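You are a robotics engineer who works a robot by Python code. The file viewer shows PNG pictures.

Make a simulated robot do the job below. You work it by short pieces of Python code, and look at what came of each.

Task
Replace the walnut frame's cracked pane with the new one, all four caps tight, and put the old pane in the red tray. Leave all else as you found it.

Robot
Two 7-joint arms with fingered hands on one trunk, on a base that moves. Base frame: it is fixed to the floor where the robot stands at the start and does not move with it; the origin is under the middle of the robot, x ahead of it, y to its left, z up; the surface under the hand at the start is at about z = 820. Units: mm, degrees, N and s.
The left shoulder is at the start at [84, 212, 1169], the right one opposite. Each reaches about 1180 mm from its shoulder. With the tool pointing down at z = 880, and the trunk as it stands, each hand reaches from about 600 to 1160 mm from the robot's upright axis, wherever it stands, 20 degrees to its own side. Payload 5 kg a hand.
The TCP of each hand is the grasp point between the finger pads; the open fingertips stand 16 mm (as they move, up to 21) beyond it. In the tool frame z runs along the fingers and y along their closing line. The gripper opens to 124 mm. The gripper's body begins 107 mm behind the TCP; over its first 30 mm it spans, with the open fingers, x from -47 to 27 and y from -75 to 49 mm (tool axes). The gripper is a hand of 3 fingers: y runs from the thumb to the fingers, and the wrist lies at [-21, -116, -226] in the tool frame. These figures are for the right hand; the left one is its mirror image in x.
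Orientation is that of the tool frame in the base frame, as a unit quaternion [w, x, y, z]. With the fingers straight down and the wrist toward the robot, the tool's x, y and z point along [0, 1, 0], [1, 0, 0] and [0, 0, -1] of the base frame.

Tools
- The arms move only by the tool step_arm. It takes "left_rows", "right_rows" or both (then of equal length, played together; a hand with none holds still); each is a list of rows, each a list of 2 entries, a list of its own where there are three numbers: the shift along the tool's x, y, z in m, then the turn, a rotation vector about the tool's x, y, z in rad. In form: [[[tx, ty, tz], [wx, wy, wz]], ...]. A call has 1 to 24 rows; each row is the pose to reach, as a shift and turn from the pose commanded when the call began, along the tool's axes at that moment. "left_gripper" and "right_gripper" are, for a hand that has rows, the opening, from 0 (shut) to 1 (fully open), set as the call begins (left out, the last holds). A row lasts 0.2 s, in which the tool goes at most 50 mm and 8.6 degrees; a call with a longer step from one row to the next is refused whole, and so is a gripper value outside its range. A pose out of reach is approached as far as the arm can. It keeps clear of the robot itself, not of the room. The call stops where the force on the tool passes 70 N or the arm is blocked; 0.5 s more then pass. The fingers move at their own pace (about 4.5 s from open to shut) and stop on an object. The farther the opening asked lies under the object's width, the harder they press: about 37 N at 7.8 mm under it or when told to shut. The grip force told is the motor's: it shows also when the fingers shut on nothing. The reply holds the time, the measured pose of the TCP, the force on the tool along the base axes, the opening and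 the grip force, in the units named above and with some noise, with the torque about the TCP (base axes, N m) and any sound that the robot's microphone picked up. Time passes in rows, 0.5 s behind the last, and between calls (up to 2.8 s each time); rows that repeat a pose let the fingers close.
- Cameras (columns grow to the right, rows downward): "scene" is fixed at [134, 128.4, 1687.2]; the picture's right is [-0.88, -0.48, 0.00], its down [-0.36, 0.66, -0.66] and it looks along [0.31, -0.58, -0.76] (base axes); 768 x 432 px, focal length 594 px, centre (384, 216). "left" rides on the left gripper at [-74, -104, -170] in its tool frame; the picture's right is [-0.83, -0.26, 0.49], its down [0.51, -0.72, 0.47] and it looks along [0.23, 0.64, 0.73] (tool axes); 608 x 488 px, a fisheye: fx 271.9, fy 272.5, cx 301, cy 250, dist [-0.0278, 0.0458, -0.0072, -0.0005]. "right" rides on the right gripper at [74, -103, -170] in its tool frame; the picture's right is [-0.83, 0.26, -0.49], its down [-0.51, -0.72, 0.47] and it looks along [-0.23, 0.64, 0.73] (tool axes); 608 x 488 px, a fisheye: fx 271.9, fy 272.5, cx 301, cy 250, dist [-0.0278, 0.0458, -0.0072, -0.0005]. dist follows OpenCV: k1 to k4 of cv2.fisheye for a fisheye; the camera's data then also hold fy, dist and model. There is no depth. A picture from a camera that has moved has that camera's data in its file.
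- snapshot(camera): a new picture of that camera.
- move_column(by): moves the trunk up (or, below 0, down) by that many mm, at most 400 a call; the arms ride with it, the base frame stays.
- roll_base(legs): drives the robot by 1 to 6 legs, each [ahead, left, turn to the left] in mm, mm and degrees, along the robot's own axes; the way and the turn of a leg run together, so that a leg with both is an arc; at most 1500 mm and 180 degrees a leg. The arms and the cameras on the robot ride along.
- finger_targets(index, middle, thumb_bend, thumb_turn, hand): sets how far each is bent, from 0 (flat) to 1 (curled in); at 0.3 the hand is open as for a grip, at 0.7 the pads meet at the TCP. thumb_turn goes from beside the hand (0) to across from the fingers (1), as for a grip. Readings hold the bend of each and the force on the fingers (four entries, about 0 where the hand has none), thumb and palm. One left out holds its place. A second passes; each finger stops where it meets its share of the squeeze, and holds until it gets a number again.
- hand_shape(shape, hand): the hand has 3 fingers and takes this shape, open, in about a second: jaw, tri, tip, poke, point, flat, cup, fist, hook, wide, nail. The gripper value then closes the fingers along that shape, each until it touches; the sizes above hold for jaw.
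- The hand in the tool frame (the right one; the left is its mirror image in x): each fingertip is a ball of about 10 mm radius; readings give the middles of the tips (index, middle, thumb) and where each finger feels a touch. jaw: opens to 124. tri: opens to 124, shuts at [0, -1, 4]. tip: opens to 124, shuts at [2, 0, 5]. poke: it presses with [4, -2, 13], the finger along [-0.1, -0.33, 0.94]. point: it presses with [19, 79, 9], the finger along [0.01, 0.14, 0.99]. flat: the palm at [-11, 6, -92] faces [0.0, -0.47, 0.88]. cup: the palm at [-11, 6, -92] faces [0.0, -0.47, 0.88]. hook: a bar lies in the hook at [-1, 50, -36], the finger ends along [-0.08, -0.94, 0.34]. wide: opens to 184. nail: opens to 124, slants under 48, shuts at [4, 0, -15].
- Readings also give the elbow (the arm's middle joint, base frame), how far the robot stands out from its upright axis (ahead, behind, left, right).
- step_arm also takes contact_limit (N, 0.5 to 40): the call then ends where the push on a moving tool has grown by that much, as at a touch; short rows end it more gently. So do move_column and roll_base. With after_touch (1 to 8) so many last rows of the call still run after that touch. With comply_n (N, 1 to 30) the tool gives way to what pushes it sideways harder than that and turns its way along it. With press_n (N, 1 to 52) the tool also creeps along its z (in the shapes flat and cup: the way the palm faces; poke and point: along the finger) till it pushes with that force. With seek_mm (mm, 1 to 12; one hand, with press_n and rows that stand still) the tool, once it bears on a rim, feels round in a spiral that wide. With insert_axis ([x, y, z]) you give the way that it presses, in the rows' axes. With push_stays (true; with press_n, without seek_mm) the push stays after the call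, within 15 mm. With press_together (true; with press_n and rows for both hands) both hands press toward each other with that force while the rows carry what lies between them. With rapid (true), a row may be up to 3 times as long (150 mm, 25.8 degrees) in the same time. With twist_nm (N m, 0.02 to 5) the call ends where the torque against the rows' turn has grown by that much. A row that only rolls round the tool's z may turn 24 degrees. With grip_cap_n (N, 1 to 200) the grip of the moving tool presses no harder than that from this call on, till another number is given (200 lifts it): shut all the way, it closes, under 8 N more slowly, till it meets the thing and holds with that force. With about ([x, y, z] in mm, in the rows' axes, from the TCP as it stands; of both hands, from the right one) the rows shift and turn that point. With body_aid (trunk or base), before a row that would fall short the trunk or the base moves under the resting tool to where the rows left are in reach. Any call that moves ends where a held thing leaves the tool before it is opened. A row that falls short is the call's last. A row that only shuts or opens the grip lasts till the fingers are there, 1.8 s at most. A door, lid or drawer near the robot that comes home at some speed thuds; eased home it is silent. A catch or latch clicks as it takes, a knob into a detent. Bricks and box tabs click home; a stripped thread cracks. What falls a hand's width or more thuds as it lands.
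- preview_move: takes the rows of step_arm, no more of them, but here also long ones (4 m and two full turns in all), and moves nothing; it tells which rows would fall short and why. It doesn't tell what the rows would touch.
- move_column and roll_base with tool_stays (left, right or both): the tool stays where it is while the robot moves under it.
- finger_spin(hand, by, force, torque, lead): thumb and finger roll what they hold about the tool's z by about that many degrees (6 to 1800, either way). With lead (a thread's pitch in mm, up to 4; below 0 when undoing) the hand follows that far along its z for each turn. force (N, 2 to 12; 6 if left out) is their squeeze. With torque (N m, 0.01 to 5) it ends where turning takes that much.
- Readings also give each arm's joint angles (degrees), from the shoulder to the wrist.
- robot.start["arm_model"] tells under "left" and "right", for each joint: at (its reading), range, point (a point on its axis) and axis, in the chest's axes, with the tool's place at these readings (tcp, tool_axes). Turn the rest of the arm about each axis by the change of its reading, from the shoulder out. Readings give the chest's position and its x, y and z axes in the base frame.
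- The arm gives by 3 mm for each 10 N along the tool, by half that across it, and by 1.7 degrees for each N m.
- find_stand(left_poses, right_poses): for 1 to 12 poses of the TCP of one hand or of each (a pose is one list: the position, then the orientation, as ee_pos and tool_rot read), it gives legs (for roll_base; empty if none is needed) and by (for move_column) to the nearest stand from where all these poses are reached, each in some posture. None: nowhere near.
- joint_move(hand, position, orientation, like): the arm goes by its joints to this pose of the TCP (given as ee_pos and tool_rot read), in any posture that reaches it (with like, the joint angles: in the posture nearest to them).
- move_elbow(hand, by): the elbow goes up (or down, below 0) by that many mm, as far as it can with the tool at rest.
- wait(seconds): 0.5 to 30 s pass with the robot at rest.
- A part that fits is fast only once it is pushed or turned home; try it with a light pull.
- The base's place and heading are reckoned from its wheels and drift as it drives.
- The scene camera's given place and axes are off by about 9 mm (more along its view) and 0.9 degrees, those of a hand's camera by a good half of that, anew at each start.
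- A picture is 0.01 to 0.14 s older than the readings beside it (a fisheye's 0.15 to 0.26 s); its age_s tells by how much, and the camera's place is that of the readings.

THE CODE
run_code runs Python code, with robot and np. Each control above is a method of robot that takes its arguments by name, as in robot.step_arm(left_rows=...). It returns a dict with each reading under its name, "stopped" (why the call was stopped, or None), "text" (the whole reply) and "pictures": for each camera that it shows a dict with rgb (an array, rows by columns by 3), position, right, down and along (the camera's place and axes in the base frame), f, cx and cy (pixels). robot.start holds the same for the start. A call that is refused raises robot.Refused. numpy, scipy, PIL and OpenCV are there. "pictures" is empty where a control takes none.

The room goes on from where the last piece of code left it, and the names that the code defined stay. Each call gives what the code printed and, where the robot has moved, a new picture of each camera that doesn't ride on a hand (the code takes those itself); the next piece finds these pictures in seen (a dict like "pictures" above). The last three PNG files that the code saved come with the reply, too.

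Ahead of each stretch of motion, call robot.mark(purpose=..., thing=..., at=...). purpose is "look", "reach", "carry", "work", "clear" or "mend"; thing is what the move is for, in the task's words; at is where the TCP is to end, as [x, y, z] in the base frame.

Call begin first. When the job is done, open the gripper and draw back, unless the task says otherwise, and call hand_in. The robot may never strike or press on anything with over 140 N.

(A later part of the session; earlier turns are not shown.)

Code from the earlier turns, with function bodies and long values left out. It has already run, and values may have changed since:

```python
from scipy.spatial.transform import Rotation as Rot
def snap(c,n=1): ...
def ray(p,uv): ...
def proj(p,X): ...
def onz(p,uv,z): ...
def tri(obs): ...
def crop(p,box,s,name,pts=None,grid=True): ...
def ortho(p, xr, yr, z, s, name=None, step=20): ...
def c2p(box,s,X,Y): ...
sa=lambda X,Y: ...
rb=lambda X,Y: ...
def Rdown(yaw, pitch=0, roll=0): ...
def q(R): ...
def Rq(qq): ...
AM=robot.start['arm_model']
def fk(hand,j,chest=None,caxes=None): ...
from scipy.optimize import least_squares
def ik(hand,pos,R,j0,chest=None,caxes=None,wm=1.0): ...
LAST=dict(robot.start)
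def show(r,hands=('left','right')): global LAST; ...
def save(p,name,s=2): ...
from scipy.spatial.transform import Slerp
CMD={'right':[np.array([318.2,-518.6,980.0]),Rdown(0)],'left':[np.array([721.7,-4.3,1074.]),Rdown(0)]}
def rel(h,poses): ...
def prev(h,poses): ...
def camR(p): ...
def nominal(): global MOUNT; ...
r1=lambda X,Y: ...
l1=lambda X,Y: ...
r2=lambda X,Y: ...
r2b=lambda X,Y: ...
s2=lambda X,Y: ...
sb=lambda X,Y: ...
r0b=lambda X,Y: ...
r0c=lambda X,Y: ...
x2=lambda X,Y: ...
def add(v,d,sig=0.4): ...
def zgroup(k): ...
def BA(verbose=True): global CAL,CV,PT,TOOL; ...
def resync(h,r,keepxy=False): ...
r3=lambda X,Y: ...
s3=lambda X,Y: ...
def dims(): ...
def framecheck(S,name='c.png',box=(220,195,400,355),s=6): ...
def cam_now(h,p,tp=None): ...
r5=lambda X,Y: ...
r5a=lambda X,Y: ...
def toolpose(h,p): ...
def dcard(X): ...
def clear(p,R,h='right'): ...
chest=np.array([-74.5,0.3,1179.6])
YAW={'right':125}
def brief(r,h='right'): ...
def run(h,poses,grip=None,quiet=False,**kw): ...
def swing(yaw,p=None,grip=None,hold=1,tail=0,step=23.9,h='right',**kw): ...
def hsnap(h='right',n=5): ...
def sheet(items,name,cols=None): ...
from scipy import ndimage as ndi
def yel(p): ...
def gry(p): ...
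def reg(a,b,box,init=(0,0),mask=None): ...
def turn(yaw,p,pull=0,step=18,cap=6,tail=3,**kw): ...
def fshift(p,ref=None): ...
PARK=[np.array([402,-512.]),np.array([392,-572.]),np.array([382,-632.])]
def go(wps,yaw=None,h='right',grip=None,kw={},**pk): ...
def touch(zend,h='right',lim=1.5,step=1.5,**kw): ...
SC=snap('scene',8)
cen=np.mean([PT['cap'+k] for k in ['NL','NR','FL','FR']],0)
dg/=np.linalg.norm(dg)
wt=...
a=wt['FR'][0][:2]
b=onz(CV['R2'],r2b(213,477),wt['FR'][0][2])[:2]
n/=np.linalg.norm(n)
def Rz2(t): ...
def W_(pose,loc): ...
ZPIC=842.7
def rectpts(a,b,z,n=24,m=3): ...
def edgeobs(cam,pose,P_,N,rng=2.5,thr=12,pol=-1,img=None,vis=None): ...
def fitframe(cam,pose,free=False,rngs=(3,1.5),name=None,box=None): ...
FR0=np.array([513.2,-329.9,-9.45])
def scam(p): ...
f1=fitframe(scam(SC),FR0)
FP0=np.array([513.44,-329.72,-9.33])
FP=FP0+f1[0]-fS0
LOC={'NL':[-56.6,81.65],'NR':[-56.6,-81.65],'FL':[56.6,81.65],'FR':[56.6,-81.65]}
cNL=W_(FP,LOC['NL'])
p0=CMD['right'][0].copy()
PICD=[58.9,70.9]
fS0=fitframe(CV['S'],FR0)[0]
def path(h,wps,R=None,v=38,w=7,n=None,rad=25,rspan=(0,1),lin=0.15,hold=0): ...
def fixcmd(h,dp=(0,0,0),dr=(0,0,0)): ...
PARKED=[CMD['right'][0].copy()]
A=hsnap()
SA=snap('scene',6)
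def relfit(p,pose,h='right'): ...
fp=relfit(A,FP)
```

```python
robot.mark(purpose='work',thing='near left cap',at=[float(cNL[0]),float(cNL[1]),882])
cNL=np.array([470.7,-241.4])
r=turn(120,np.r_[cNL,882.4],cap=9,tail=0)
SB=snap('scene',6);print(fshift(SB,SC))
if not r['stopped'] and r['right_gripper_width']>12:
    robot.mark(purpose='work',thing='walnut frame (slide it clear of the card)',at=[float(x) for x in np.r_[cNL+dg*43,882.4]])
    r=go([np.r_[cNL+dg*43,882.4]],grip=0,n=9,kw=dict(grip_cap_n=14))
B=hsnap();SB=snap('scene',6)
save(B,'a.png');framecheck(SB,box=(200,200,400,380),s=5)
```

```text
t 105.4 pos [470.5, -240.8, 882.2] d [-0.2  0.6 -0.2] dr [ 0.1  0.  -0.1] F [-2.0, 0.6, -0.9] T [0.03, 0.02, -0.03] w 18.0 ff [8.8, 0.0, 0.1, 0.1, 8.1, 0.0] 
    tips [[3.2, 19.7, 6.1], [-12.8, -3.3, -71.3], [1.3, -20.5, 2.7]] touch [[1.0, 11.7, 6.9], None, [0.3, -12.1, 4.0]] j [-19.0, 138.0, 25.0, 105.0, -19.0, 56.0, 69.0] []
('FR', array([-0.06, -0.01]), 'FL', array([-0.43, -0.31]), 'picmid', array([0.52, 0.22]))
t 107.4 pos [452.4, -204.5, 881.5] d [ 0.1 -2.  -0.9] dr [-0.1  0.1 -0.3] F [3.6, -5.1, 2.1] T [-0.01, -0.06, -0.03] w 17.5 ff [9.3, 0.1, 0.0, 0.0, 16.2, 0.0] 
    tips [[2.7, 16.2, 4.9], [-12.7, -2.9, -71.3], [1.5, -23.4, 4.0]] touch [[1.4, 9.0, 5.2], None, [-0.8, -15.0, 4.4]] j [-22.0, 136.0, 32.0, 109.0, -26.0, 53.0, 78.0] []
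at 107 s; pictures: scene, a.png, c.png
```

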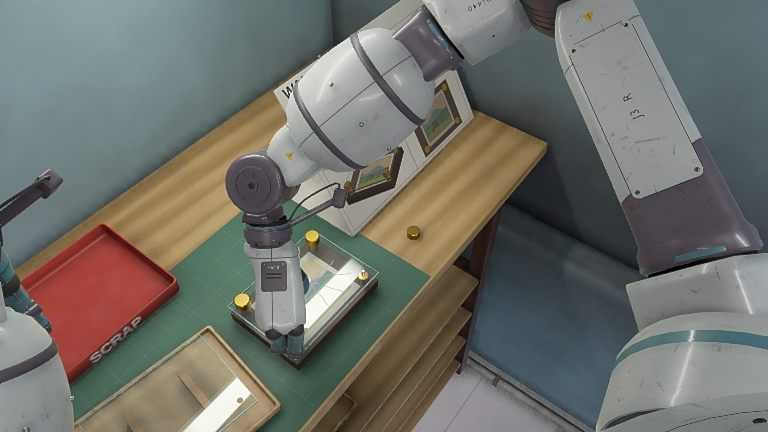

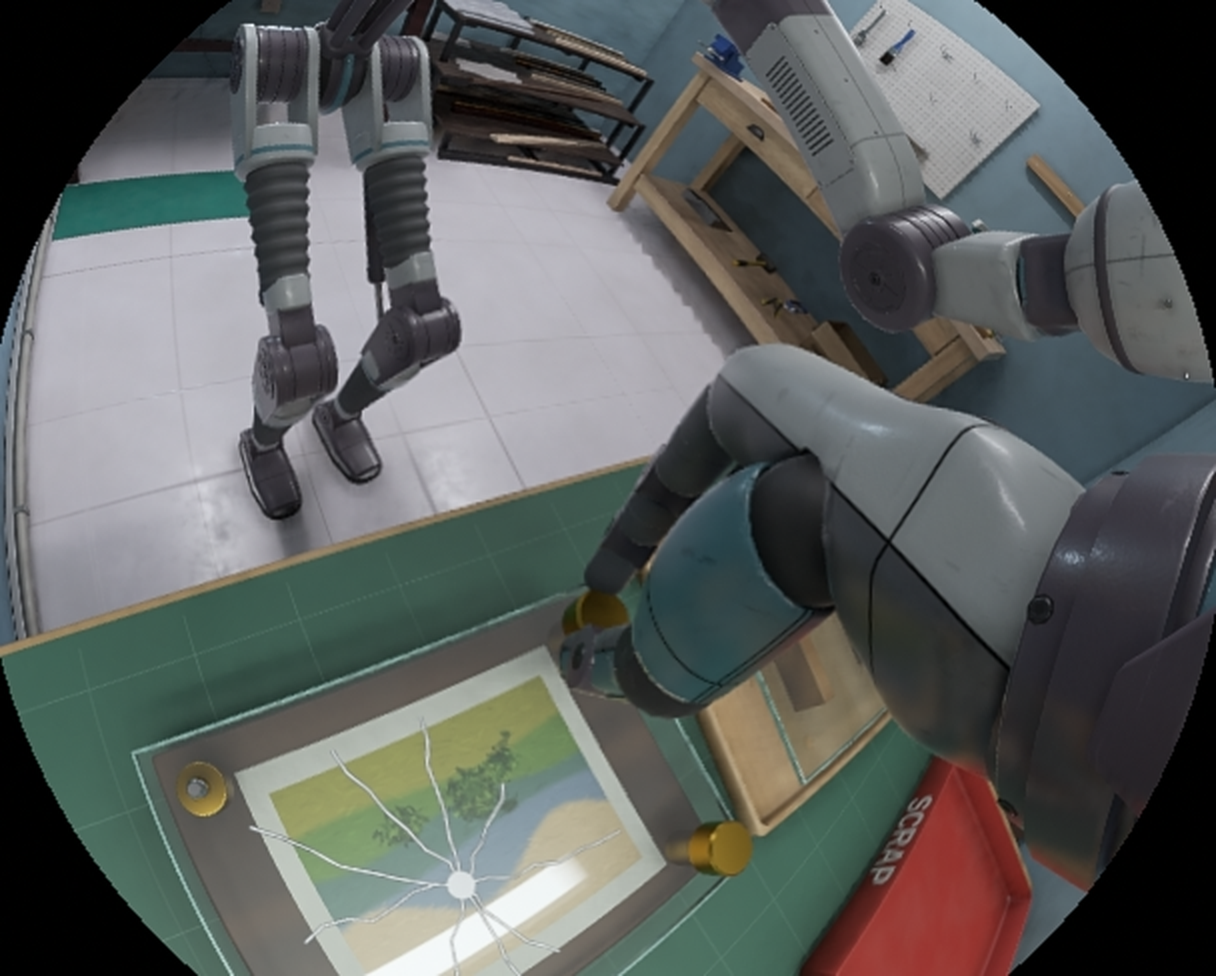

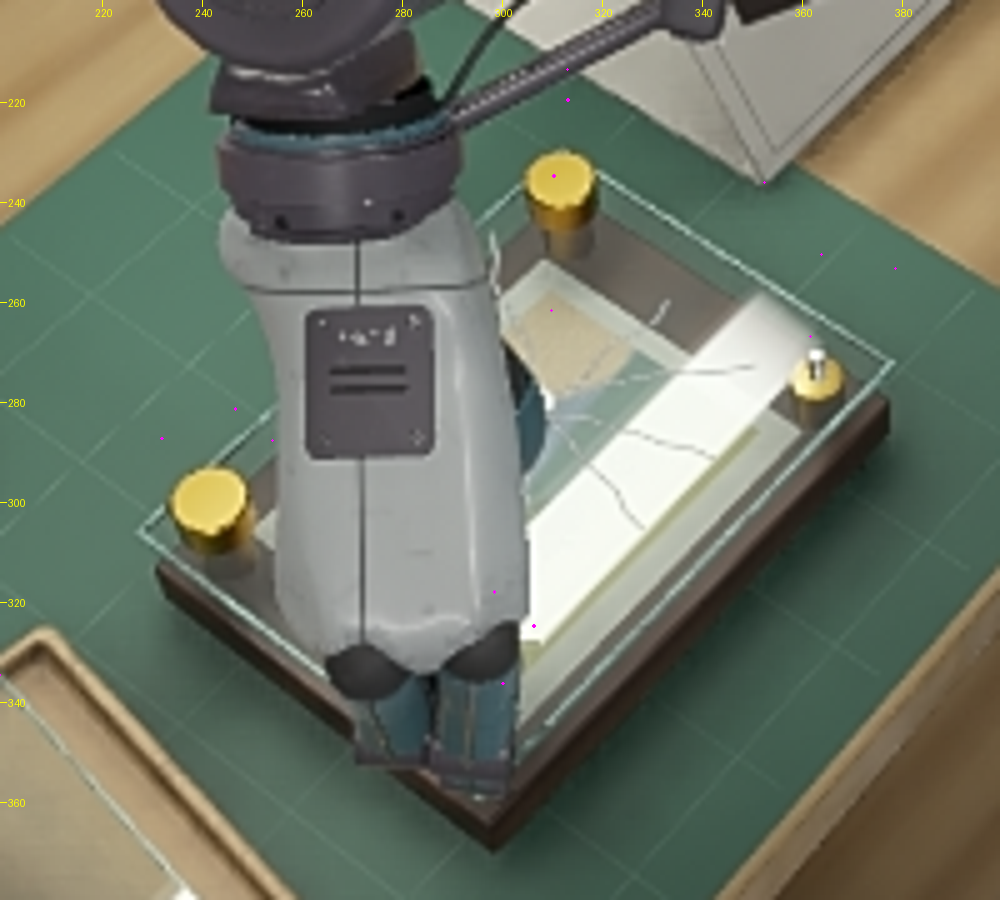

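```python
g=FP+np.r_[dg*38,0]
print(fitframe(cam_now('right',B),g,rngs=(5,3,1.5)));f1=fitframe(scam(SB),g);print(f1,FP0+f1[0]-fS0)
print(onz(CV['S'],c2p((200,200),5,561,179),876.6),onz(CV['S'],c2p((200,200),5,210,500),876.6))
FP=fitframe(cam_now('right',B),g,rngs=(5,3,1.5))[0]
for k in LOC: print(k,W_(FP,LOC[k]))
for k in ['NL','FL','FR','NR']:
    p=np.r_[W_(FP,LOC[k]),882]
    print(k)
    for seq in [range(40,201,20),range(20,-70,-20)]:
      j=[-10,135,15,122.7,26.8,7.1,77.5]
      for yaw in seq:
        j,e,m,el=ik('right',p,Rdown(yaw),j,chest)
        if yaw>=80 or yaw<=0: print('  ',yaw,clear(p,Rdown(yaw)),np.round(j),round(e,1),round(m))
crop(B,(55,360,135,430),12,'a.png')
```

```text
(array([ 497.43, -297.27,  -10.04]), 55, 77)
(array([ 497.6 , -296.28,  -10.35]), 50, 58) [ 497.36 -296.46  -10.22]
[ 539.48 -388.04  876.6 ] [ 568.94 -226.35  876.6 ]
NL [ 455.94 -207.  ]
NR [ 427.46 -367.8 ]
FL [ 567.41 -226.75]
FR [ 538.93 -387.54]
NL
   80 ('wrist', 174) [-23. 121.  39. 119. 127. -35. -51.] 0.0 25
   100 ('wrist', 154) [-30. 123.  47. 113. 135. -49. -73.] 0.0 24
   120 ('wrist', 153) [-34. 127.  51. 108. 139. -61. -90.] 0.0 20
   140 ('cam', 161) [ -44.  128.   64.  104.  133.  -77. -100.] 0.0 19
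   160 ('cam', 156) [ -47.  132.   68.  102.  129.  -88. -113.] 0.0 15
   180 ('cam', 174) [ -48.  136.   68.  102.  125.  -96. -126.] 0.0 11
   200 ('cam', 209) [ -45.  139.   65.  104.  119. -101. -141.] 0.0 8
   0 ('fing', 226) [-19. 127.  35. 137.  45. -56.  98.] 0.0 7
   -20 ('fing', 213) [-30. 128.  48. 137.  50. -76. 112.] 0.0 7
   -40 ('fing', 203) [-44. 129.  65. 135.  56. -95. 125.] 0.0 9
   -60 ('fing', 198) [ -40.  136.   61.  131.   68. -100.  145.] 0.0 11
FL
   80 ('wrist', 98) [-28. 130.  40. 101. -36.  39. 113.] 0.0 17
   100 ('wrist', 91) [-41. 129.  58.  94. -41.  58. 100.] 0.0 18
   120 ('wrist', 107) [-47. 132.  66.  88. -43.  73.  86.] 0.0 15
   140 ('cam', 101) [-49. 136.  68.  84. -45.  85.  71.] 0.0 11
   160 ('cam', 117) [-50. 140.  69.  81. -50.  95.  57.] 0.0 7
   180 ('cam', 152) [-48. 144.  65.  82. -54. 101.  41.] 0.0 3
   200 ('cam', 195) [-46. 147.  63.  84. -61. 105.  26.] 0.0 0
   0 ('hand1', 202) [-28. 127.  45. 121.  53. -52.  84.] 0.0 20
   -20 ('knuck', 195) [-38. 128.  58. 122.  53. -72.  99.] 0.0 19
   -40 ('fing', 184) [-47. 131.  68. 119.  55. -89. 114.] 0.0 16
   -60 ('fing', 174) [-46. 136.  68. 115.  64. -98. 131.] 0.0 11
FR
   80 ('thumb2', 13) [-15. 125.  18.  96. -20.  47.  89.] 0.0 22
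   100 ('thumb2', 6) [-21. 127.  25.  90. -22.  61.  75.] 0.0 20
   120 ('wrist', -17) [-29. 127.  37.  85. -30.  75.  65.] 0.0 20
   140 ('wrist', -16) [-37. 128.  49.  82. -41.  88.  56.] 0.0 19
   160 ('cam', -11) [-40. 130.  54.  82. -49.  97.  43.] 0.0 17
   180 ('cam', -10) [-38. 134.  50.  84. -55. 100.  27.] 0.0 13
   200 ('cam', 33) [-36. 136.  48.  88. -63. 101.  13.] 0.0 11
   0 ('knuck', 43) [ -4. 121.  13. 120.  56. -34.  73.] 0.0 24
   -20 ('fing', 34) [ -9. 122.  20. 122.  53. -50.  94.] 0.0 22
   -40 ('fing', 21) [-14. 126.  25. 122.  57. -64. 112.] 0.0 21
   -60 ('fing', 11) [-21. 127.  34. 119.  64. -78. 126.] 0.0 20
NR
   80 ('thumb2', 104) [  3. 126.  -1. 114. -16.  37.  84.] 0.0 21
   100 ('thumb2', 90) [ -4. 127.   6. 109. -19.  51.  72.] 0.0 20
   120 ('thumb2', 79) [-10. 127.  14. 105. -26.  63.  63.] 0.0 20
   140 ('wrist', 67) [-17. 127.  23. 103. -34.  74.  54.] 0.0 20
   160 ('wrist', 78) [-22. 127.  32. 103. -44.  84.  45.] 0.0 20
   180 ('cam', 66) [-27. 127.  40. 105. -54.  92.  35.] 0.0 20
   200 ('cam', 73) [-28. 129.  42. 108. -63.  96.  23.] 0.0 18
   0 ('fing', 86) [ 12. 122.  -6. 136.  41. -35.  89.] 0.0 8
   -20 ('fing', 78) [  5. 123.   3. 138.  44. -52. 107.] 0.0 6
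   -40 ('fing', 76) [ -2. 126.  12. 138.  52. -65. 124.] 0.0 6
   -60 ('fing', 80) [-10. 127.  22. 135.  62. -78. 138.] 0.0 9
at 107 s; pictures: a.png
```

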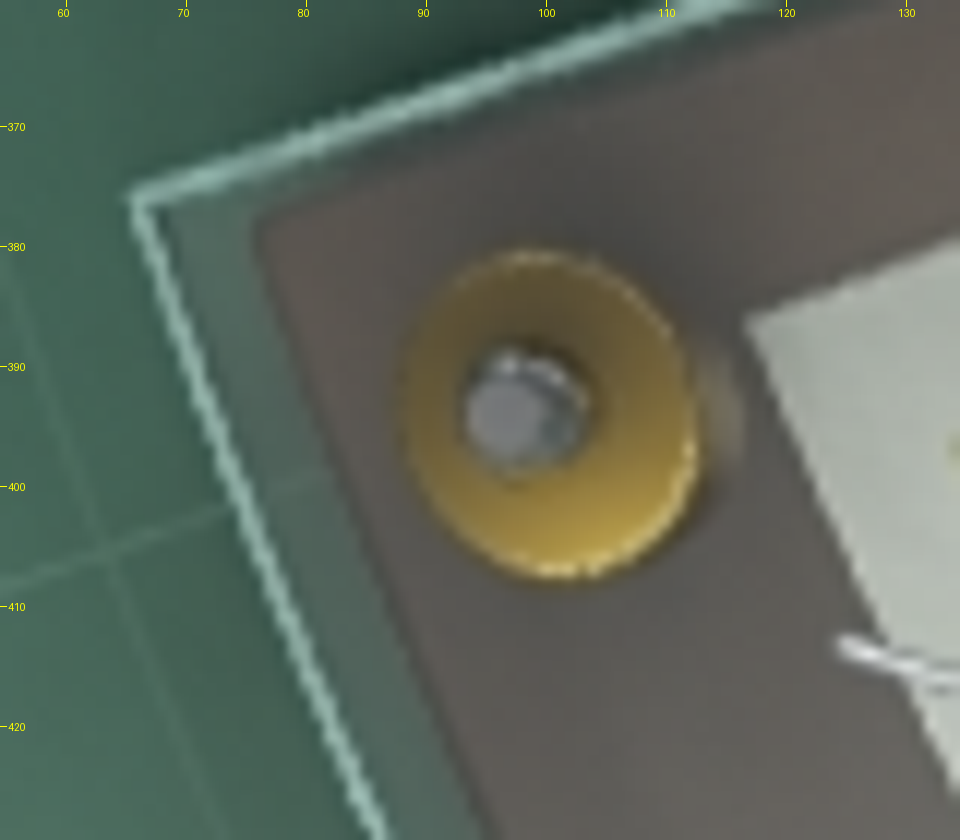

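```python
def undo(c,lo,hi,tot,first_return=True,maxn=14,thr=1480):
    out=[]
    for i in range(maxn):
        z=882.3+2.0*min(tot,1500)/1500
        if i>0 or first_return:
            r=swing(lo,np.r_[c,z],grip=33/124,quiet=True)
            if r['stopped'] or max(r['right_finger forces'])>3: brief(r);print('halt');break
        new=tot+hi-lo;last=new>=thr
        r=turn(hi,np.r_[c,z+(hi-lo)/360],pull=1.8 if last else 0,tail=3 if last else 0,cap=9 if tot==0 else 6,step=20,quiet=True)
        tot=new;d=np.array(r['right_ee_pos'])-CMD['right'][0]
        print(tot,r['t'],'d',np.round(d,1),'F',r.get('right_mean force',r['right_contact_force']),'Tz',r['right_torque'][2],'w',r['right_gripper_width'],r.get('right_touch'),np.round(r['right_joint angles']).tolist())
        if r['stopped'] or r['right_gripper_width']<12 or np.linalg.norm(r['right_contact_force'])>7: print('halt');break
        if last and r['right_mean force'][2]>-1.3: print('free');break
    return tot
cNL=np.array([456.1,-206.8])
robot.mark(purpose='work',thing='near left cap',at=[456,-207,886])
prev('right',[(np.r_[cNL,882],Rdown(y)) for y in (80,40,-5,40,80,120,150)])
tot=undo(cNL,-5,150,138,maxn=3)
B=hsnap();SB=snap('scene',6);print(relfit(B,FP),FP0+fitframe(scam(SB),FP)[0]-fS0)
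sheet([(B,(240,255,340,345),6,None)],'a.png')
```

```text
every row is in reach
right fingertips at the last pose, as now bent (base frame): [[441.0, -201.0, 876.0], [465.0, -197.0, 953.0], [476.0, -219.0, 877.0]]
293 114.6 d [0.  0.7 0.1] F [0.6, 2.8, -0.4] Tz 0.01 w 21.3 [[2.6, 12.5, 5.3], None, [-0.1, -11.3, 3.9]] [-31.0, 138.0, 43.0, 103.0, -36.0, 73.0, 62.0]
448 122.2 d [ 1.6  1.8 -0.6] F [-1.2, 2.4, -0.2] Tz -0.01 w 19.1 [[1.1, 12.6, 5.8], None, [-0.7, -11.5, 3.4]] [-31.0, 138.0, 44.0, 103.0, -36.0, 73.0, 62.0]
603 129.6 d [-0.2  0.3  0.2] F [-1.3, 3.7, -0.7] Tz -0.03 w 20.0 [[1.7, 12.5, 5.2], None, [-0.2, -11.0, 3.9]] [-31.0, 138.0, 44.0, 103.0, -36.0, 73.0, 62.0]
(array([ 498.32, -296.55,   -8.8 ]), 76, 95) [ 497.   -295.93  -10.04]
at 130 s; pictures: scene, a.png
```

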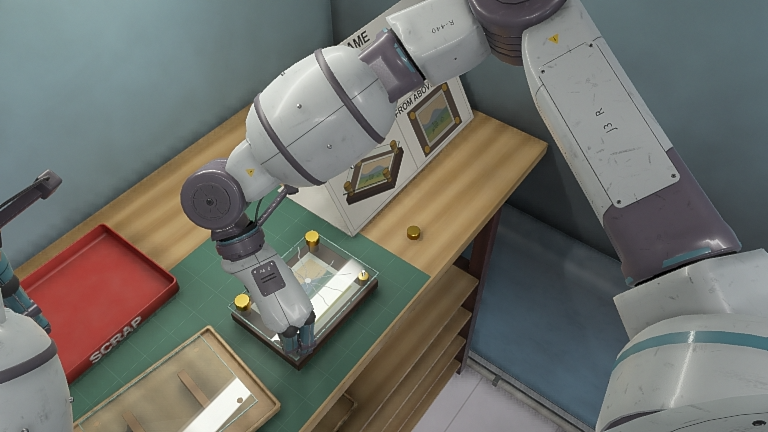

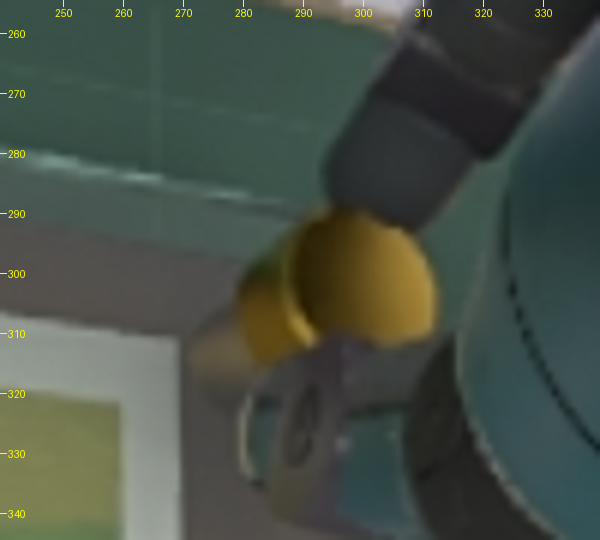

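```python
cNL=np.array([455.7,-205.9])
tot=undo(cNL,-5,150,tot,maxn=8)
B=hsnap();SB=snap('scene',6);print(relfit(B,FP),FP0+fitframe(scam(SB),FP)[0]-fS0)
sheet([(B,(240,255,340,345),6,None)],'a.png')
```

```text
758 136.9 d [0.8 0.6 0.5] F [-0.6, 0.9, 0.0] Tz -0.01 w 22.4 [[0.4, 11.5, 4.6], None, [-0.9, -12.6, 4.2]] [-31.0, 138.0, 44.0, 103.0, -36.0, 73.0, 63.0]
913 144.6 d [ 0.3 -1.5 -0.2] F [2.2, -1.8, 0.1] Tz -0.02 w 21.9 [[1.0, 10.9, 4.5], None, [-2.0, -11.7, 4.2]] [-31.0, 138.0, 44.0, 103.0, -36.0, 73.0, 63.0]
1068 152.1 d [-0.3  0.8 -1. ] F [0.4, 2.0, 0.5] Tz -0.02 w 19.7 [[2.4, 13.9, 5.7], None, [-0.8, -9.8, 3.7]] [-30.0, 138.0, 43.0, 103.0, -36.0, 73.0, 63.0]
1223 159.3 d [1.  0.8 0.1] F [-1.0, 3.3, 0.2] Tz -0.01 w 20.3 [[3.6, 12.4, 5.9], None, [0.0, -11.8, 3.0]] [-31.0, 138.0, 44.0, 103.0, -36.0, 73.0, 62.0]
1378 167.2 d [ 0.3  1.3 -0.7] F [-2.2, 0.8, -0.3] Tz 0.0 w 18.0 [[2.4, 10.6, 6.1], None, [-1.9, -13.3, 4.4]] [-30.0, 138.0, 43.0, 103.0, -36.0, 73.0, 62.0]
1533 174.8 d [ 1.5  1.2 -1.1] F [-1.68, 1.16, -0.48] Tz 0.02 w 17.3 [[1.6, 12.5, 5.4], None, [0.0, -11.7, 4.2]] [-32.0, 137.0, 46.0, 103.0, -37.0, 74.0, 64.0]
free
(array([ 497.38, -295.9 ,  -10.16]), 50, 95) [ 497.69 -296.02  -10.12]
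at 175 s; pictures: scene, a.png
```

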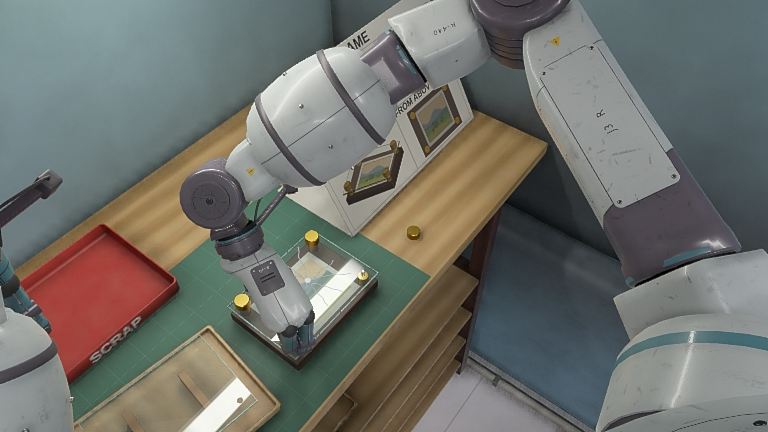

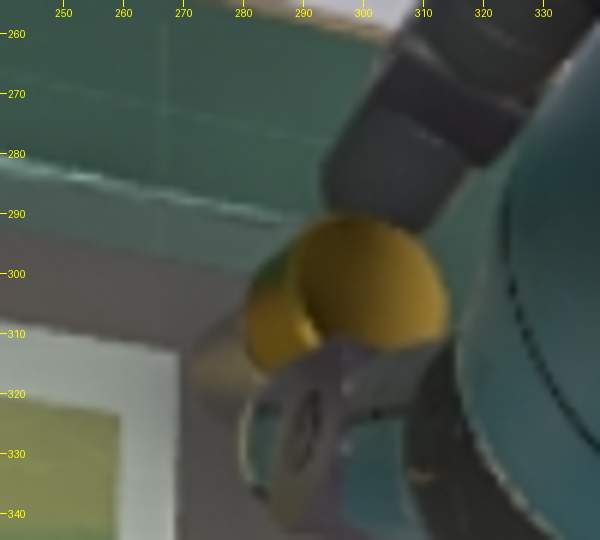

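```python
def liftoff(dz=10,lim=2.5):
    p0,R=CMD['right'];p0=p0.copy()
    r=run('right',[(p0+[0,0,d],R) for d in np.linspace(0,dz,5)[1:]],contact_limit=lim)
    if r['stopped']: CMD['right'][0][2]=r['right_ee_pos'][2]+0.5
    return r
robot.mark(purpose='carry',thing='near left cap',at=[392,-572,837])
r=liftoff()
B=hsnap();sheet([(B,(240,255,340,345),6,None)],'a.png')
```

```text
t 176.5 pos [453.5, -204.0, 895.5] d [-2.2  1.9 -0.9] dr [0.2 0.1 0. ] F [-0.2, -0.4, -0.7] T [0.01, 0.02, 0.02] w 18.4 ff [6.1, 0.0, 0.0, 0.0, 6.0, 0.0] 
    tips [[1.8, 19.5, 6.2], [-12.1, -2.4, -70.7], [1.0, -20.0, 3.3]] touch [[2.4, 12.4, 5.0], None, [1.2, -12.2, 4.1]] j [-31.0, 137.0, 46.0, 104.0, -37.0, 74.0, 64.0] []
at 177 s; pictures: scene, a.png
```

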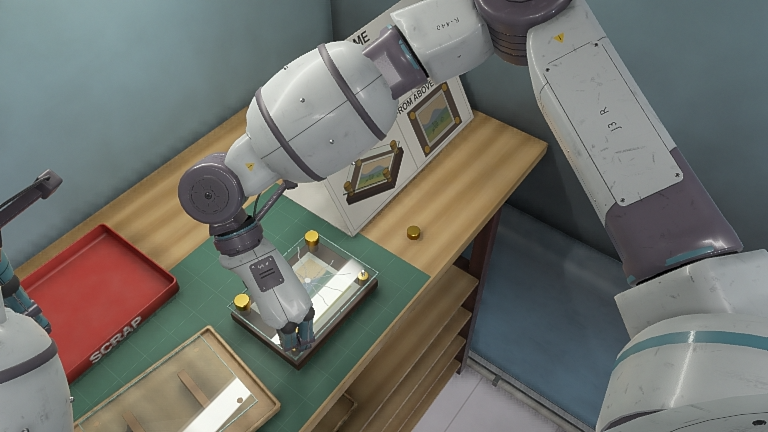

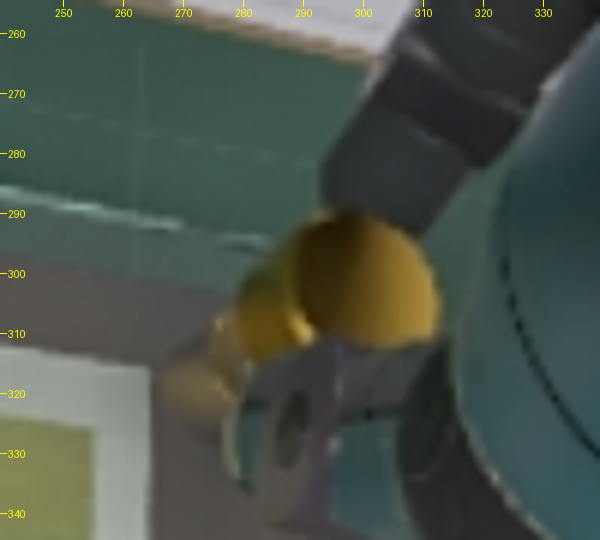

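```python
def park(i,yaw=50):
    p0=CMD['right'][0].copy()
    r=go([np.r_[p0[:2],922],np.r_[PARK[i],912],np.r_[PARK[i],842.5]],yaw=yaw,w=8,rspan=(0.03,0.95))
    if r['stopped'] or r['right_gripper_width']<12: return False
    r=touch(834)
    PARKED.append(CMD['right'][0].copy())
    return True
def tocap(c,yaw,z=882.4):
    p0=CMD['right'][0].copy()
    return go([np.r_[p0[:2],925],np.r_[c,925],np.r_[c,z]],yaw=yaw,grip=38/124,hold=1,w=8,v=44,rspan=(0.08,0.95))
ok=park(1)
C=hsnap();SC2=snap('scene',8);f1=fitframe(scam(SC2),FP);FP=FP0+f1[0]-fS0;print(f1,FP)
cFL=W_(FP,LOC['FL']);print(cFL)
if ok and LAST['stopped'] and LAST['right_ee_pos'][2]<841:
    robot.mark(purpose='reach',thing='far left cap',at=[float(cFL[0]),float(cFL[1]),882])
    r=tocap(cFL,-25)
    A=hsnap();SA=snap('scene',6)
    sheet([(C,(240,255,340,345),6,None),(A,(240,255,340,345),6,[proj(cam_now('right',A,A['cmd']),np.r_[cFL,877])])],'a.png',2)
```

```text
t 181.0 pos [391.5, -570.4, 842.1] d [-0.5  1.6 -0.4] dr [0. 0. 0.] F [0.3, 0.1, -0.5] T [-0.03, 0.0, 0.01] w 16.7 ff [5.8, 0.1, 0.1, 0.0, 5.8, 0.0] 
    tips [[1.8, 19.5, 6.2], [-12.1, -2.4, -70.7], [0.2, -20.6, 4.1]] touch [[2.8, 12.2, 5.6], None, [0.1, -13.8, 3.7]] j [-4.0, 72.0, 37.0, 106.0, -77.0, 68.0, 130.0] []
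t 182.5 pos [391.7, -570.9, 838.0] d [-0.3  1.1  3. ] dr [-0.1  0.   0.1] F [-0.1, 0.2, 1.2] T [0.01, 0.0, -0.01] w 16.7 ff [6.5, 0.1, 0.0, 0.0, 5.8, 0.1] 
    tips [[1.8, 19.5, 6.2], [-12.1, -2.4, -70.7], [0.2, -20.6, 4.1]] touch [[3.0, 12.9, 6.6], None, [0.3, -12.7, 3.6]] j [-4.0, 72.0, 36.0, 105.0, -77.0, 68.0, 130.0] ["stopped in row 5 (right hand): the force on the tool changed by as much as was asked; the commanded pose now lies on the row's line, as far along as the tool got"]
(array([ 498.02, -295.72,  -10.3 ]), 80, 82) [ 497.78 -295.9   -10.16]
[ 567.9  -225.52]
t 188.9 pos [481.2, -395.7, 923.5] d [ -86.7 -170.2   41.1] dr [-0.3 -0.3 34.2] F [0.4, -0.8, -0.1] T [-0.03, 0.0, 0.03] w 37.0 ff [0.0, 0.0, 0.0, 0.0, 0.0, 0.0] 
    tips [[0.7, 28.9, 4.5], [-12.8, -4.8, -57.0], [0.4, -30.3, 3.8]] touch None j [53.0, 22.0, 20.0, 126.0, -146.0, 115.0, 172.0] ['right hand out of reach, approached as far as the arm can: row 11 (row 11: joint 6, 7 at its end (1 is at the shoulder); short by 37.0 mm and 6.0 degrees)']
at 189 s; pictures: scene, a.png
```

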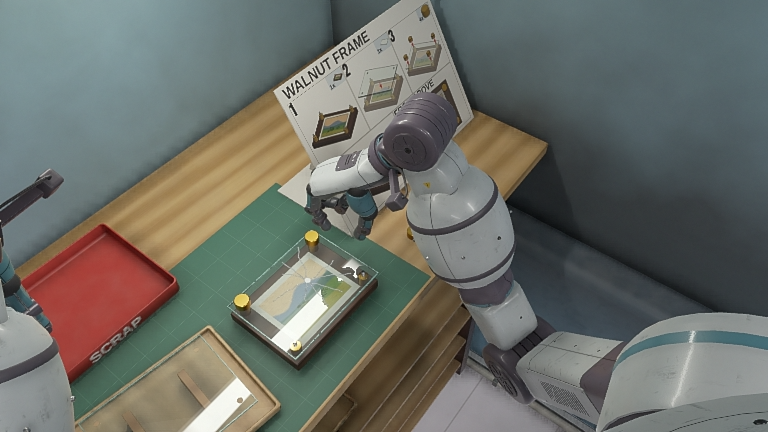

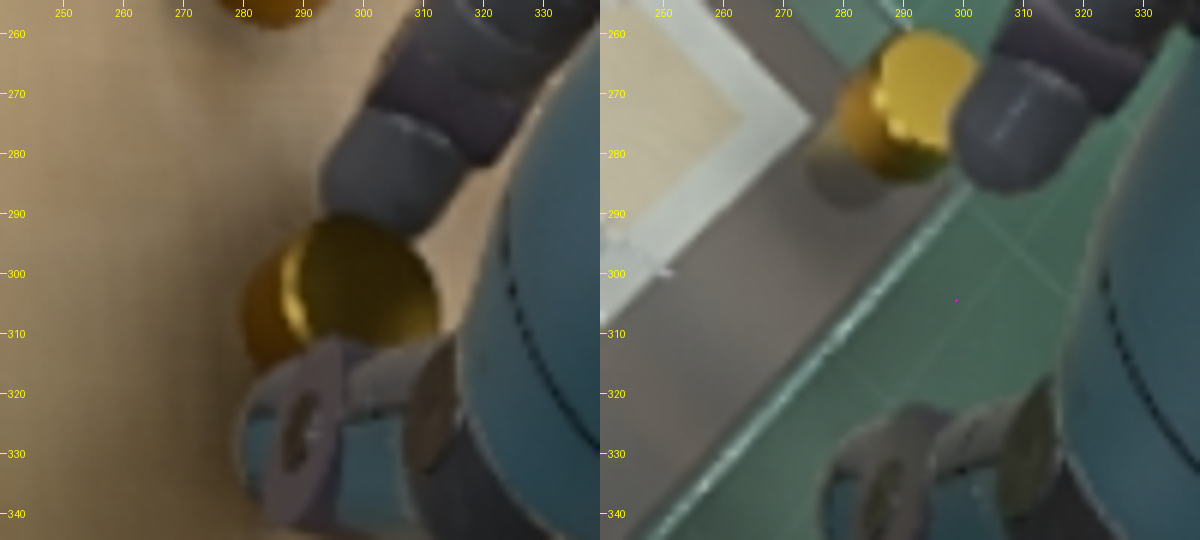

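```python
print(LAST['text'])
def ik_el(hand,pos,R,j0,elz,chest=chest):
    rg=np.array(AM[hand]['range']);j0=np.array(j0,float)
    def f(j):
        p,Rj,pts=fk(hand,j,chest)
        return np.r_[p-pos,200*Rot.from_matrix(Rj@R.T).as_rotvec(),0.1*(pts[3][2]-elz),0.001*(j-j0)]
    s=least_squares(f,j0,max_nfev=40);j=s.x
    return j,np.minimum(j-rg[:,0],rg[:,1]-j).min(),fk(hand,j,chest)[2][3]
jn=np.array(LAST['right_joint angles']);pn=np.array(LAST['right_ee_pos'])
for pos,yaw in [(pn,9),(pn,50),(np.r_[cFL,925],60),(np.r_[cFL,925],90),(np.r_[W_(FP,LOC['FR']),900],55)]:
    print(pos,yaw);j=jn
    for t in np.linspace(0,1,5)[1:]: j,m,el=ik_el('right',pn+(pos-pn)*t,Rdown(9+(yaw-9)*t),j,LAST['right_elbow'][2])
    for ez in [780,850,950,1050,1150,1250,1330,1400]:
        j,m,el=ik_el('right',pos,Rdown(yaw),j,ez);print('  ',np.round(j),round(m),np.round(el))
save(A,'a.png')
```

```text
t: 188.9
left_ee_pos: [719.9, -3.3, 1073.2]
left_tool_rot: [0.0, 0.707, 0.708, -0.001]
left_contact_force: [-0.7, 0.2, 0.1]
left_torque: [-0.01, 0.0, 0.01]
left_gripper_width: 123.6
left_grasp_force: 0.0
left_shape: jaw
left_bend: [0.3, 0.3, 0.3, 0.97]
left_finger forces: [0.0, 0.1, 0.0, 0.1, 0.0, 0.1]
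left_fingertips: [[-8.7, 71.3, 4.1], [16.2, 71.2, 4.6], [0.2, -71.4, 1.6]]
left_joint angles: [96.3, 6.7, -32.5, 89.9, 20.8, -109.4, 34.5]
left_elbow: [385.8, 251.2, 991.6]
right_ee_pos: [481.2, -395.7, 923.5]
right_tool_rot: [0.004, 0.648, 0.762, 0.001]
right_contact_force: [0.4, -0.8, -0.1]
right_torque: [-0.03, 0.0, 0.03]
right_gripper_width: 37.0
right_grasp_force: 0.0
right_shape: tip
right_bend: [0.57, 0.93, 0.59, 1.0]
right_finger forces: [0.0, 0.0, 0.0, 0.0, 0.0, 0.0]
right_fingertips: [[0.7, 28.9, 4.5], [-12.8, -4.8, -57.0], [0.4, -30.3, 3.8]]
right_joint angles: [53.4, 21.6, 20.1, 126.0, -146.1, 115.2, 172.4]
right_elbow: [135.0, -399.0, 770.9]
right hand out of reach, approached as far as the arm can: row 11 (row 11: joint 6, 7 at its end (1 is at the shoulder); short by 37.0 mm and 6.0 degrees)
right joints allow a turn about the tool's z of: [0.0, -360.0]
trunk travel left (down, up): [-364.0, 200.0]
robot x, y, heading: [-141.4, 0.4, -0.1]
stands out: [958.0, 281.0, 331.0, 510.0]
chest position: [-75.2, 0.6, 1180.6]
chest axes: [[0.8494, 0.0003, -0.5277], [-0.0005, 1.0, -0.0002], [0.5277, 0.0004, 0.8494]]
[ 481.2 -395.7  923.5] 9
   [  53.   25.   18.  126. -143.  114.  176.] -4 [ 125. -425.  780.]
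   [  47.   44.   10.  126. -129.   99.  192.] -20 [  64. -549.  850.]
   [  44.   61.    2.  126. -121.   84.  202.] -30 [  26. -630.  950.]
   [  46.   75.   -8.  126. -117.   71.  210.] -38 [   9. -671. 1050.]
   [  88.   86.  -58.  126. -113.   59.  216.] -44 [   6. -687. 1150.]
   [ 189.   79. -166.  126. -112.   46.  223.] -51 [  14. -679. 1250.]
   [ 194.   68. -178.  126. -112.   36.  229.] -57 [  31. -655. 1330.]
   [ 194.   58. -184.  126. -114.   25.  238.] -66 [  54. -617. 1400.]
[ 481.2 -395.7  923.5] 50
   [  62.   17.   26.  114. -130.  129.  138.] -14 [ 197. -363.  792.]
   [  52.   42.   12.  114. -107.  104.  153.] 11 [  98. -534.  850.]
   [ 49.  60.   1. 114. -95.  85. 157.] 15 [  48. -625.  950.]
   [ 53.  74. -13. 114. -87.  69. 157.] 15 [  26. -669. 1050.]
   [ 99.  84. -68. 114. -78.  56. 155.] 17 [  21. -684. 1150.]
   [ 181.   78. -159.  114.  -66.   43.  149.] -12 [  30. -676. 1250.]
   [ 189.   67. -175.  114.  -51.   33.  139.] -28 [  49. -651. 1330.]
   [ 190.   56. -183.  114.  -29.   25.  121.] -36 [  76. -610. 1400.]
[ 567.9  -225.52  925.  ] 60
   [  68.    7.   10.  108. -137.  123.  139.] -8 [ 252. -278.  809.]
   [  75.  -13.   28.  108. -169.  134.  113.] -19 [ 288. -117.  850.]
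   [  88.  -29.   49.  108. -203.  132.   84.] -39 [315.  -4. 950.]
   [ 103.  -36.   68.  108. -223.  123.   67.] -59 [ 329.   46. 1050.]
   [ 119.  -39.   89.  108. -237.  112.   57.] -73 [ 336.   63. 1150.]
   [ 135.  -37.  109.  108. -248.  100.   51.] -84 [ 336.   50. 1250.]
   [ 147.  -32.  125.  108. -256.   89.   47.] -92 [ 332.   18. 1330.]
   [ 157.  -25.  138.  108. -264.   77.   45.] -100 [ 323.  -33. 1400.]
[ 567.9  -225.52  925.  ] 90
   [  73.    8.    9.   98. -126.  133.  119.] -18 [ 282. -280.  837.]
   [  76.   -4.   20.   98. -146.  142.  106.] -27 [ 300. -191.  850.]
   [  89.  -24.   46.   98. -203.  145.   62.] -39 [333. -40. 950.]
   [ 104.  -32.   67.   98. -231.  135.   42.] -67 [ 348.   16. 1050.]
   [ 119.  -35.   88.   98. -249.  123.   33.] -85 [ 354.   34. 1150.]
   [ 135.  -33.  110.   98. -262.  109.   29.] -98 [ 354.   21. 1250.]
   [ 146.  -28.  126.   98. -272.   97.   28.] -108 [ 349.  -15. 1330.]
   [ 156.  -19.  141.   98. -282.   84.   30.] -118 [ 340.  -73. 1400.]
[ 539.09 -386.26  900.  ] 55
   [  65.   16.   23.  105. -133.  125.  131.] -10 [ 219. -354.  804.]
   [  59.   38.    6.  105. -110.  104.  145.] 11 [ 143. -508.  850.]
   [ 60.  57. -12. 105. -95.  84. 149.] 23 [ 100. -608.  950.]
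   [ 73.  70. -35. 105. -85.  68. 149.] 23 [  84. -654. 1050.]
   [113.  77. -85. 105. -73.  55. 146.] 26 [  84. -669. 1150.]
   [ 158.   72. -140.  105.  -59.   42.  139.] 7 [  98. -658. 1250.]
   [ 172.   62. -162.  105.  -39.   33.  126.] -15 [ 120. -627. 1330.]
   [ 176.   50. -176.  105.  -10.   27.  102.] -29 [ 152. -576. 1400.]
at 189 s; pictures: a.png
```

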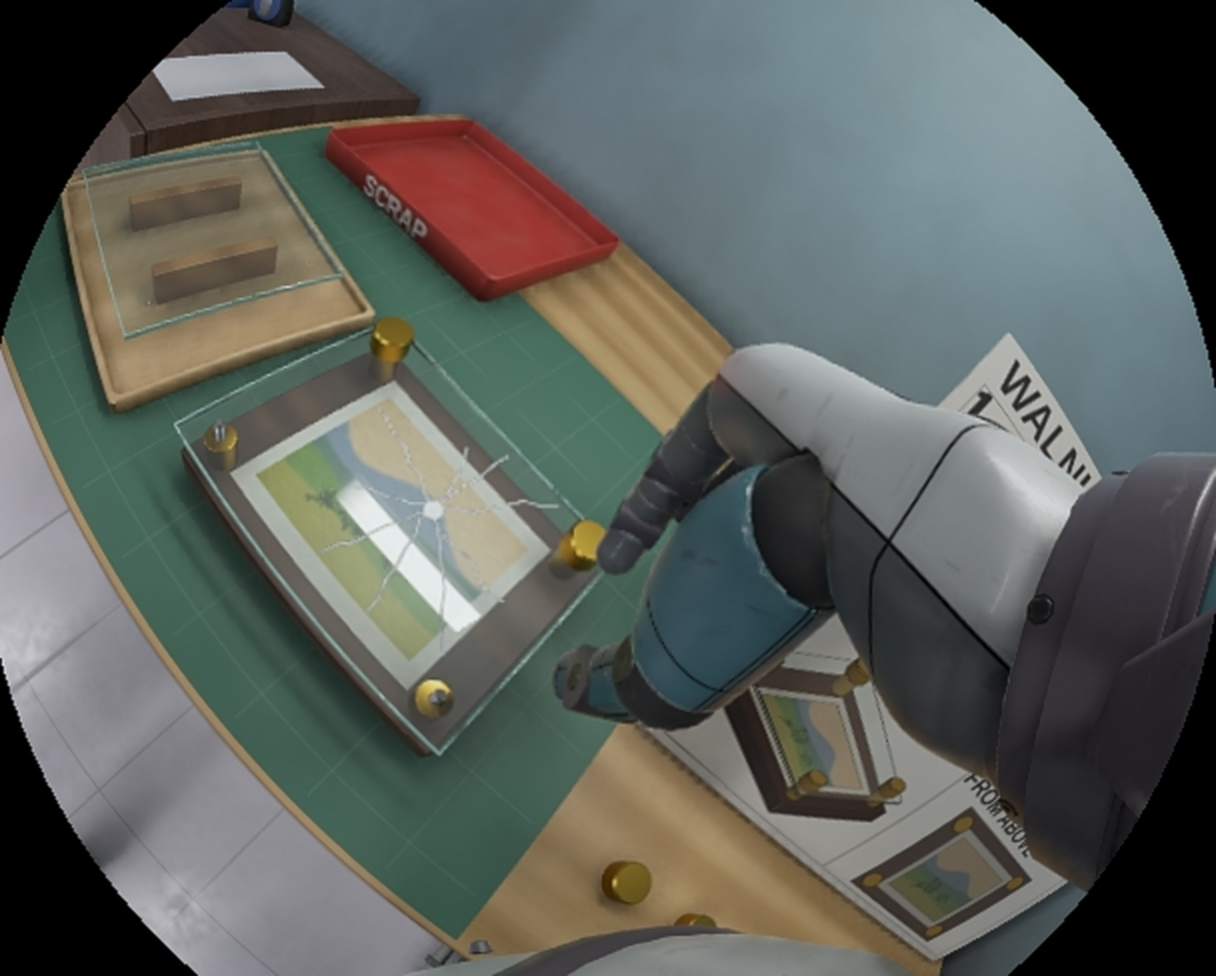

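```python
CMD['right']=[np.array([481.2,-395.9,923.8]),Rq(LAST['right_tool_rot'])];YAW['right']=9.2
Afl=A;Afl['cmd']=(CMD['right'][0].copy(),CMD['right'][1].copy())
def simjm(j0,j1,h='right'):
    for t in np.linspace(0,1,11):
        p,R,pts=fk(h,j0+(j1-j0)*t,chest);print('   ',round(t,1),np.round(p),np.round(R[:,2],2),clear(p,R),'elbow',np.round(pts[3]),'wrist',np.round(pts[5]))
for yaw,z,jl in [(75,950,[-25,130,38,103,-36,37,113]),(-25,950,[-35,128,55,122,53,-72,99]),(20,950,[-20,128,35,118,60,-35,65])]:
    j,e,m,el=ik('right',np.r_[cFL,z],Rdown(yaw),jl,chest);print(yaw,z,np.round(j),e,m);simjm(jn,j)
```

```text
75 950 [-23. 127.  43. 103. -41.  42. 125.] 5.3567836563858304e-05 19.515085092706002
    0.0 [ 482. -396.  921.] [ 0. -0. -1.] ('fing', 56) elbow [ 135. -399.  772.] wrist [ 370. -435. 1146.]
    0.1 [ 460. -457.  900.] [-0.   -0.09 -1.  ] ('fing', 28) elbow [  70. -478.  791.] wrist [ 355. -488. 1129.]
    0.2 [ 439. -506.  896.] [-0.   -0.16 -0.99] ('fing', 38) elbow [  11. -547.  834.] wrist [ 341. -533. 1129.]
    0.3 [ 424. -540.  907.] [ 0.   -0.21 -0.98] ('fing', 53) elbow [ -33. -605.  896.] wrist [ 333. -567. 1143.]
    0.4 [ 419. -556.  927.] [ 0.02 -0.24 -0.97] ('fing', 67) elbow [ -58. -649.  972.] wrist [ 336. -587. 1166.]
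    0.5 [ 427. -552.  953.] [ 0.03 -0.24 -0.97] ('fing', 77) elbow [ -60. -678. 1056.] wrist [ 352. -591. 1192.]
    0.6 [ 448. -527.  976.] [ 0.05 -0.23 -0.97] ('fing', 79) elbow [ -39. -690. 1138.] wrist [ 382. -577. 1216.]
    0.7 [ 478. -480.  991.] [ 0.05 -0.2  -0.98] ('tip', 71) elbow [   4. -685. 1212.] wrist [ 423. -544. 1231.]
    0.8 [ 513. -413.  993.] [ 0.05 -0.14 -0.99] ('tip', 86) elbow [  64. -664. 1271.] wrist [ 471. -494. 1231.]
    0.9 [ 545. -327.  980.] [ 0.03 -0.08 -1.  ] ('thumb2', 102) elbow [ 136. -627. 1309.] wrist [ 519. -426. 1213.]
    1.0 [ 568. -226.  950.] [ 0. -0. -1.] ('wrist', 130) elbow [ 213. -576. 1325.] wrist [ 558. -343. 1175.]
-25 950 [-36. 127.  64. 122.  60. -79.  98.] 5.2794381589617593e-05 19.51552556667643
    0.0 [ 482. -396.  921.] [ 0. -0. -1.] ('fing', 56) elbow [ 135. -399.  772.] wrist [ 370. -435. 1146.]
    0.1 [ 486. -421.  939.] [ 0.23  0.02 -0.97] ('fing', 58) elbow [  61. -479.  789.] wrist [ 338. -491. 1134.]
    0.2 [ 480. -419.  990.] [ 0.43  0.14 -0.89] ('tip', 93) elbow [  -4. -549.  832.] wrist [ 311. -532. 1143.]
    0.3 [ 471. -402. 1067.] [ 0.57  0.32 -0.76] ('tip', 150) elbow [ -52. -607.  898.] wrist [ 295. -554. 1168.]
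    0.4 [ 472. -381. 1155.] [ 0.64  0.47 -0.6 ] ('thumb2', 204) elbow [ -76. -651.  977.] wrist [ 294. -557. 1201.]
    0.5 [ 495. -364. 1236.] [ 0.7   0.56 -0.45] ('thumb2', 226) elbow [ -74. -679. 1063.] wrist [ 311. -539. 1233.]
    0.6 [ 545. -352. 1282.] [ 0.74  0.56 -0.37] ('thumb2', 228) elbow [ -44. -690. 1143.] wrist [ 341. -502. 1255.]
    0.7 [ 609. -338. 1270.] [ 0.77  0.47 -0.42] ('thumb2', 210) elbow [   9. -685. 1211.] wrist [ 378. -445. 1261.]
    0.8 [ 656. -312. 1193.] [ 0.71  0.34 -0.62] ('fing', 180) elbow [  80. -662. 1259.] wrist [ 415. -373. 1249.]
    0.9 [ 649. -273. 1070.] [ 0.45  0.19 -0.87] ('fing', 156) elbow [ 160. -624. 1281.] wrist [ 443. -289. 1219.]
    1.0 [ 568. -226.  950.] [-0. -0. -1.] ('fing', 196) elbow [ 241. -571. 1276.] wrist [ 454. -196. 1176.]
20 950 [-16. 127.  38. 119.  73. -37.  53.] 7.098971463911895e-05 19.912059329308335
    0.0 [ 482. -396.  921.] [ 0. -0. -1.] ('fing', 56) elbow [ 135. -399.  772.] wrist [ 370. -435. 1146.]
    0.1 [ 481. -404.  934.] [ 0.19 -0.02 -0.98] ('fing', 74) elbow [  75. -477.  792.] wrist [ 350. -477. 1139.]
    0.2 [ 469. -389.  967.] [ 0.35  0.09 -0.93] ('tip', 115) elbow [  21. -546.  835.] wrist [ 334. -509. 1146.]
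    0.3 [ 452. -362. 1019.] [ 0.45  0.28 -0.85] ('thumb2', 160) elbow [ -22. -604.  896.] wrist [ 324. -529. 1162.]
    0.4 [ 443. -334. 1085.] [ 0.5   0.46 -0.73] ('thumb2', 197) elbow [ -47. -648.  970.] wrist [ 325. -536. 1184.]
    0.5 [ 456. -311. 1151.] [ 0.53  0.59 -0.61] ('thumb2', 222) elbow [ -52. -677. 1052.] wrist [ 336. -528. 1206.]
    0.6 [ 497. -296. 1196.] [ 0.58  0.61 -0.54] ('thumb2', 226) elbow [ -37. -690. 1136.] wrist [ 356. -506. 1224.]
    0.7 [ 555. -283. 1198.] [ 0.61  0.55 -0.57] ('thumb2', 209) elbow [  -1. -686. 1213.] wrist [ 384. -469. 1233.]
    0.8 [ 604. -269. 1147.] [ 0.56  0.41 -0.72] ('hand1', 191) elbow [  51. -666. 1278.] wrist [ 416. -419. 1228.]
    0.9 [ 616. -250. 1054.] [ 0.36  0.22 -0.91] ('hand1', 181) elbow [ 116. -630. 1326.] wrist [ 445. -357. 1209.]
    1.0 [ 568. -226.  950.] [ 0. -0. -1.] ('flange', 204) elbow [ 188. -580. 1354.] wrist [ 466. -285. 1175.]
at 189 s; pictures: none, as the robot has not moved
```

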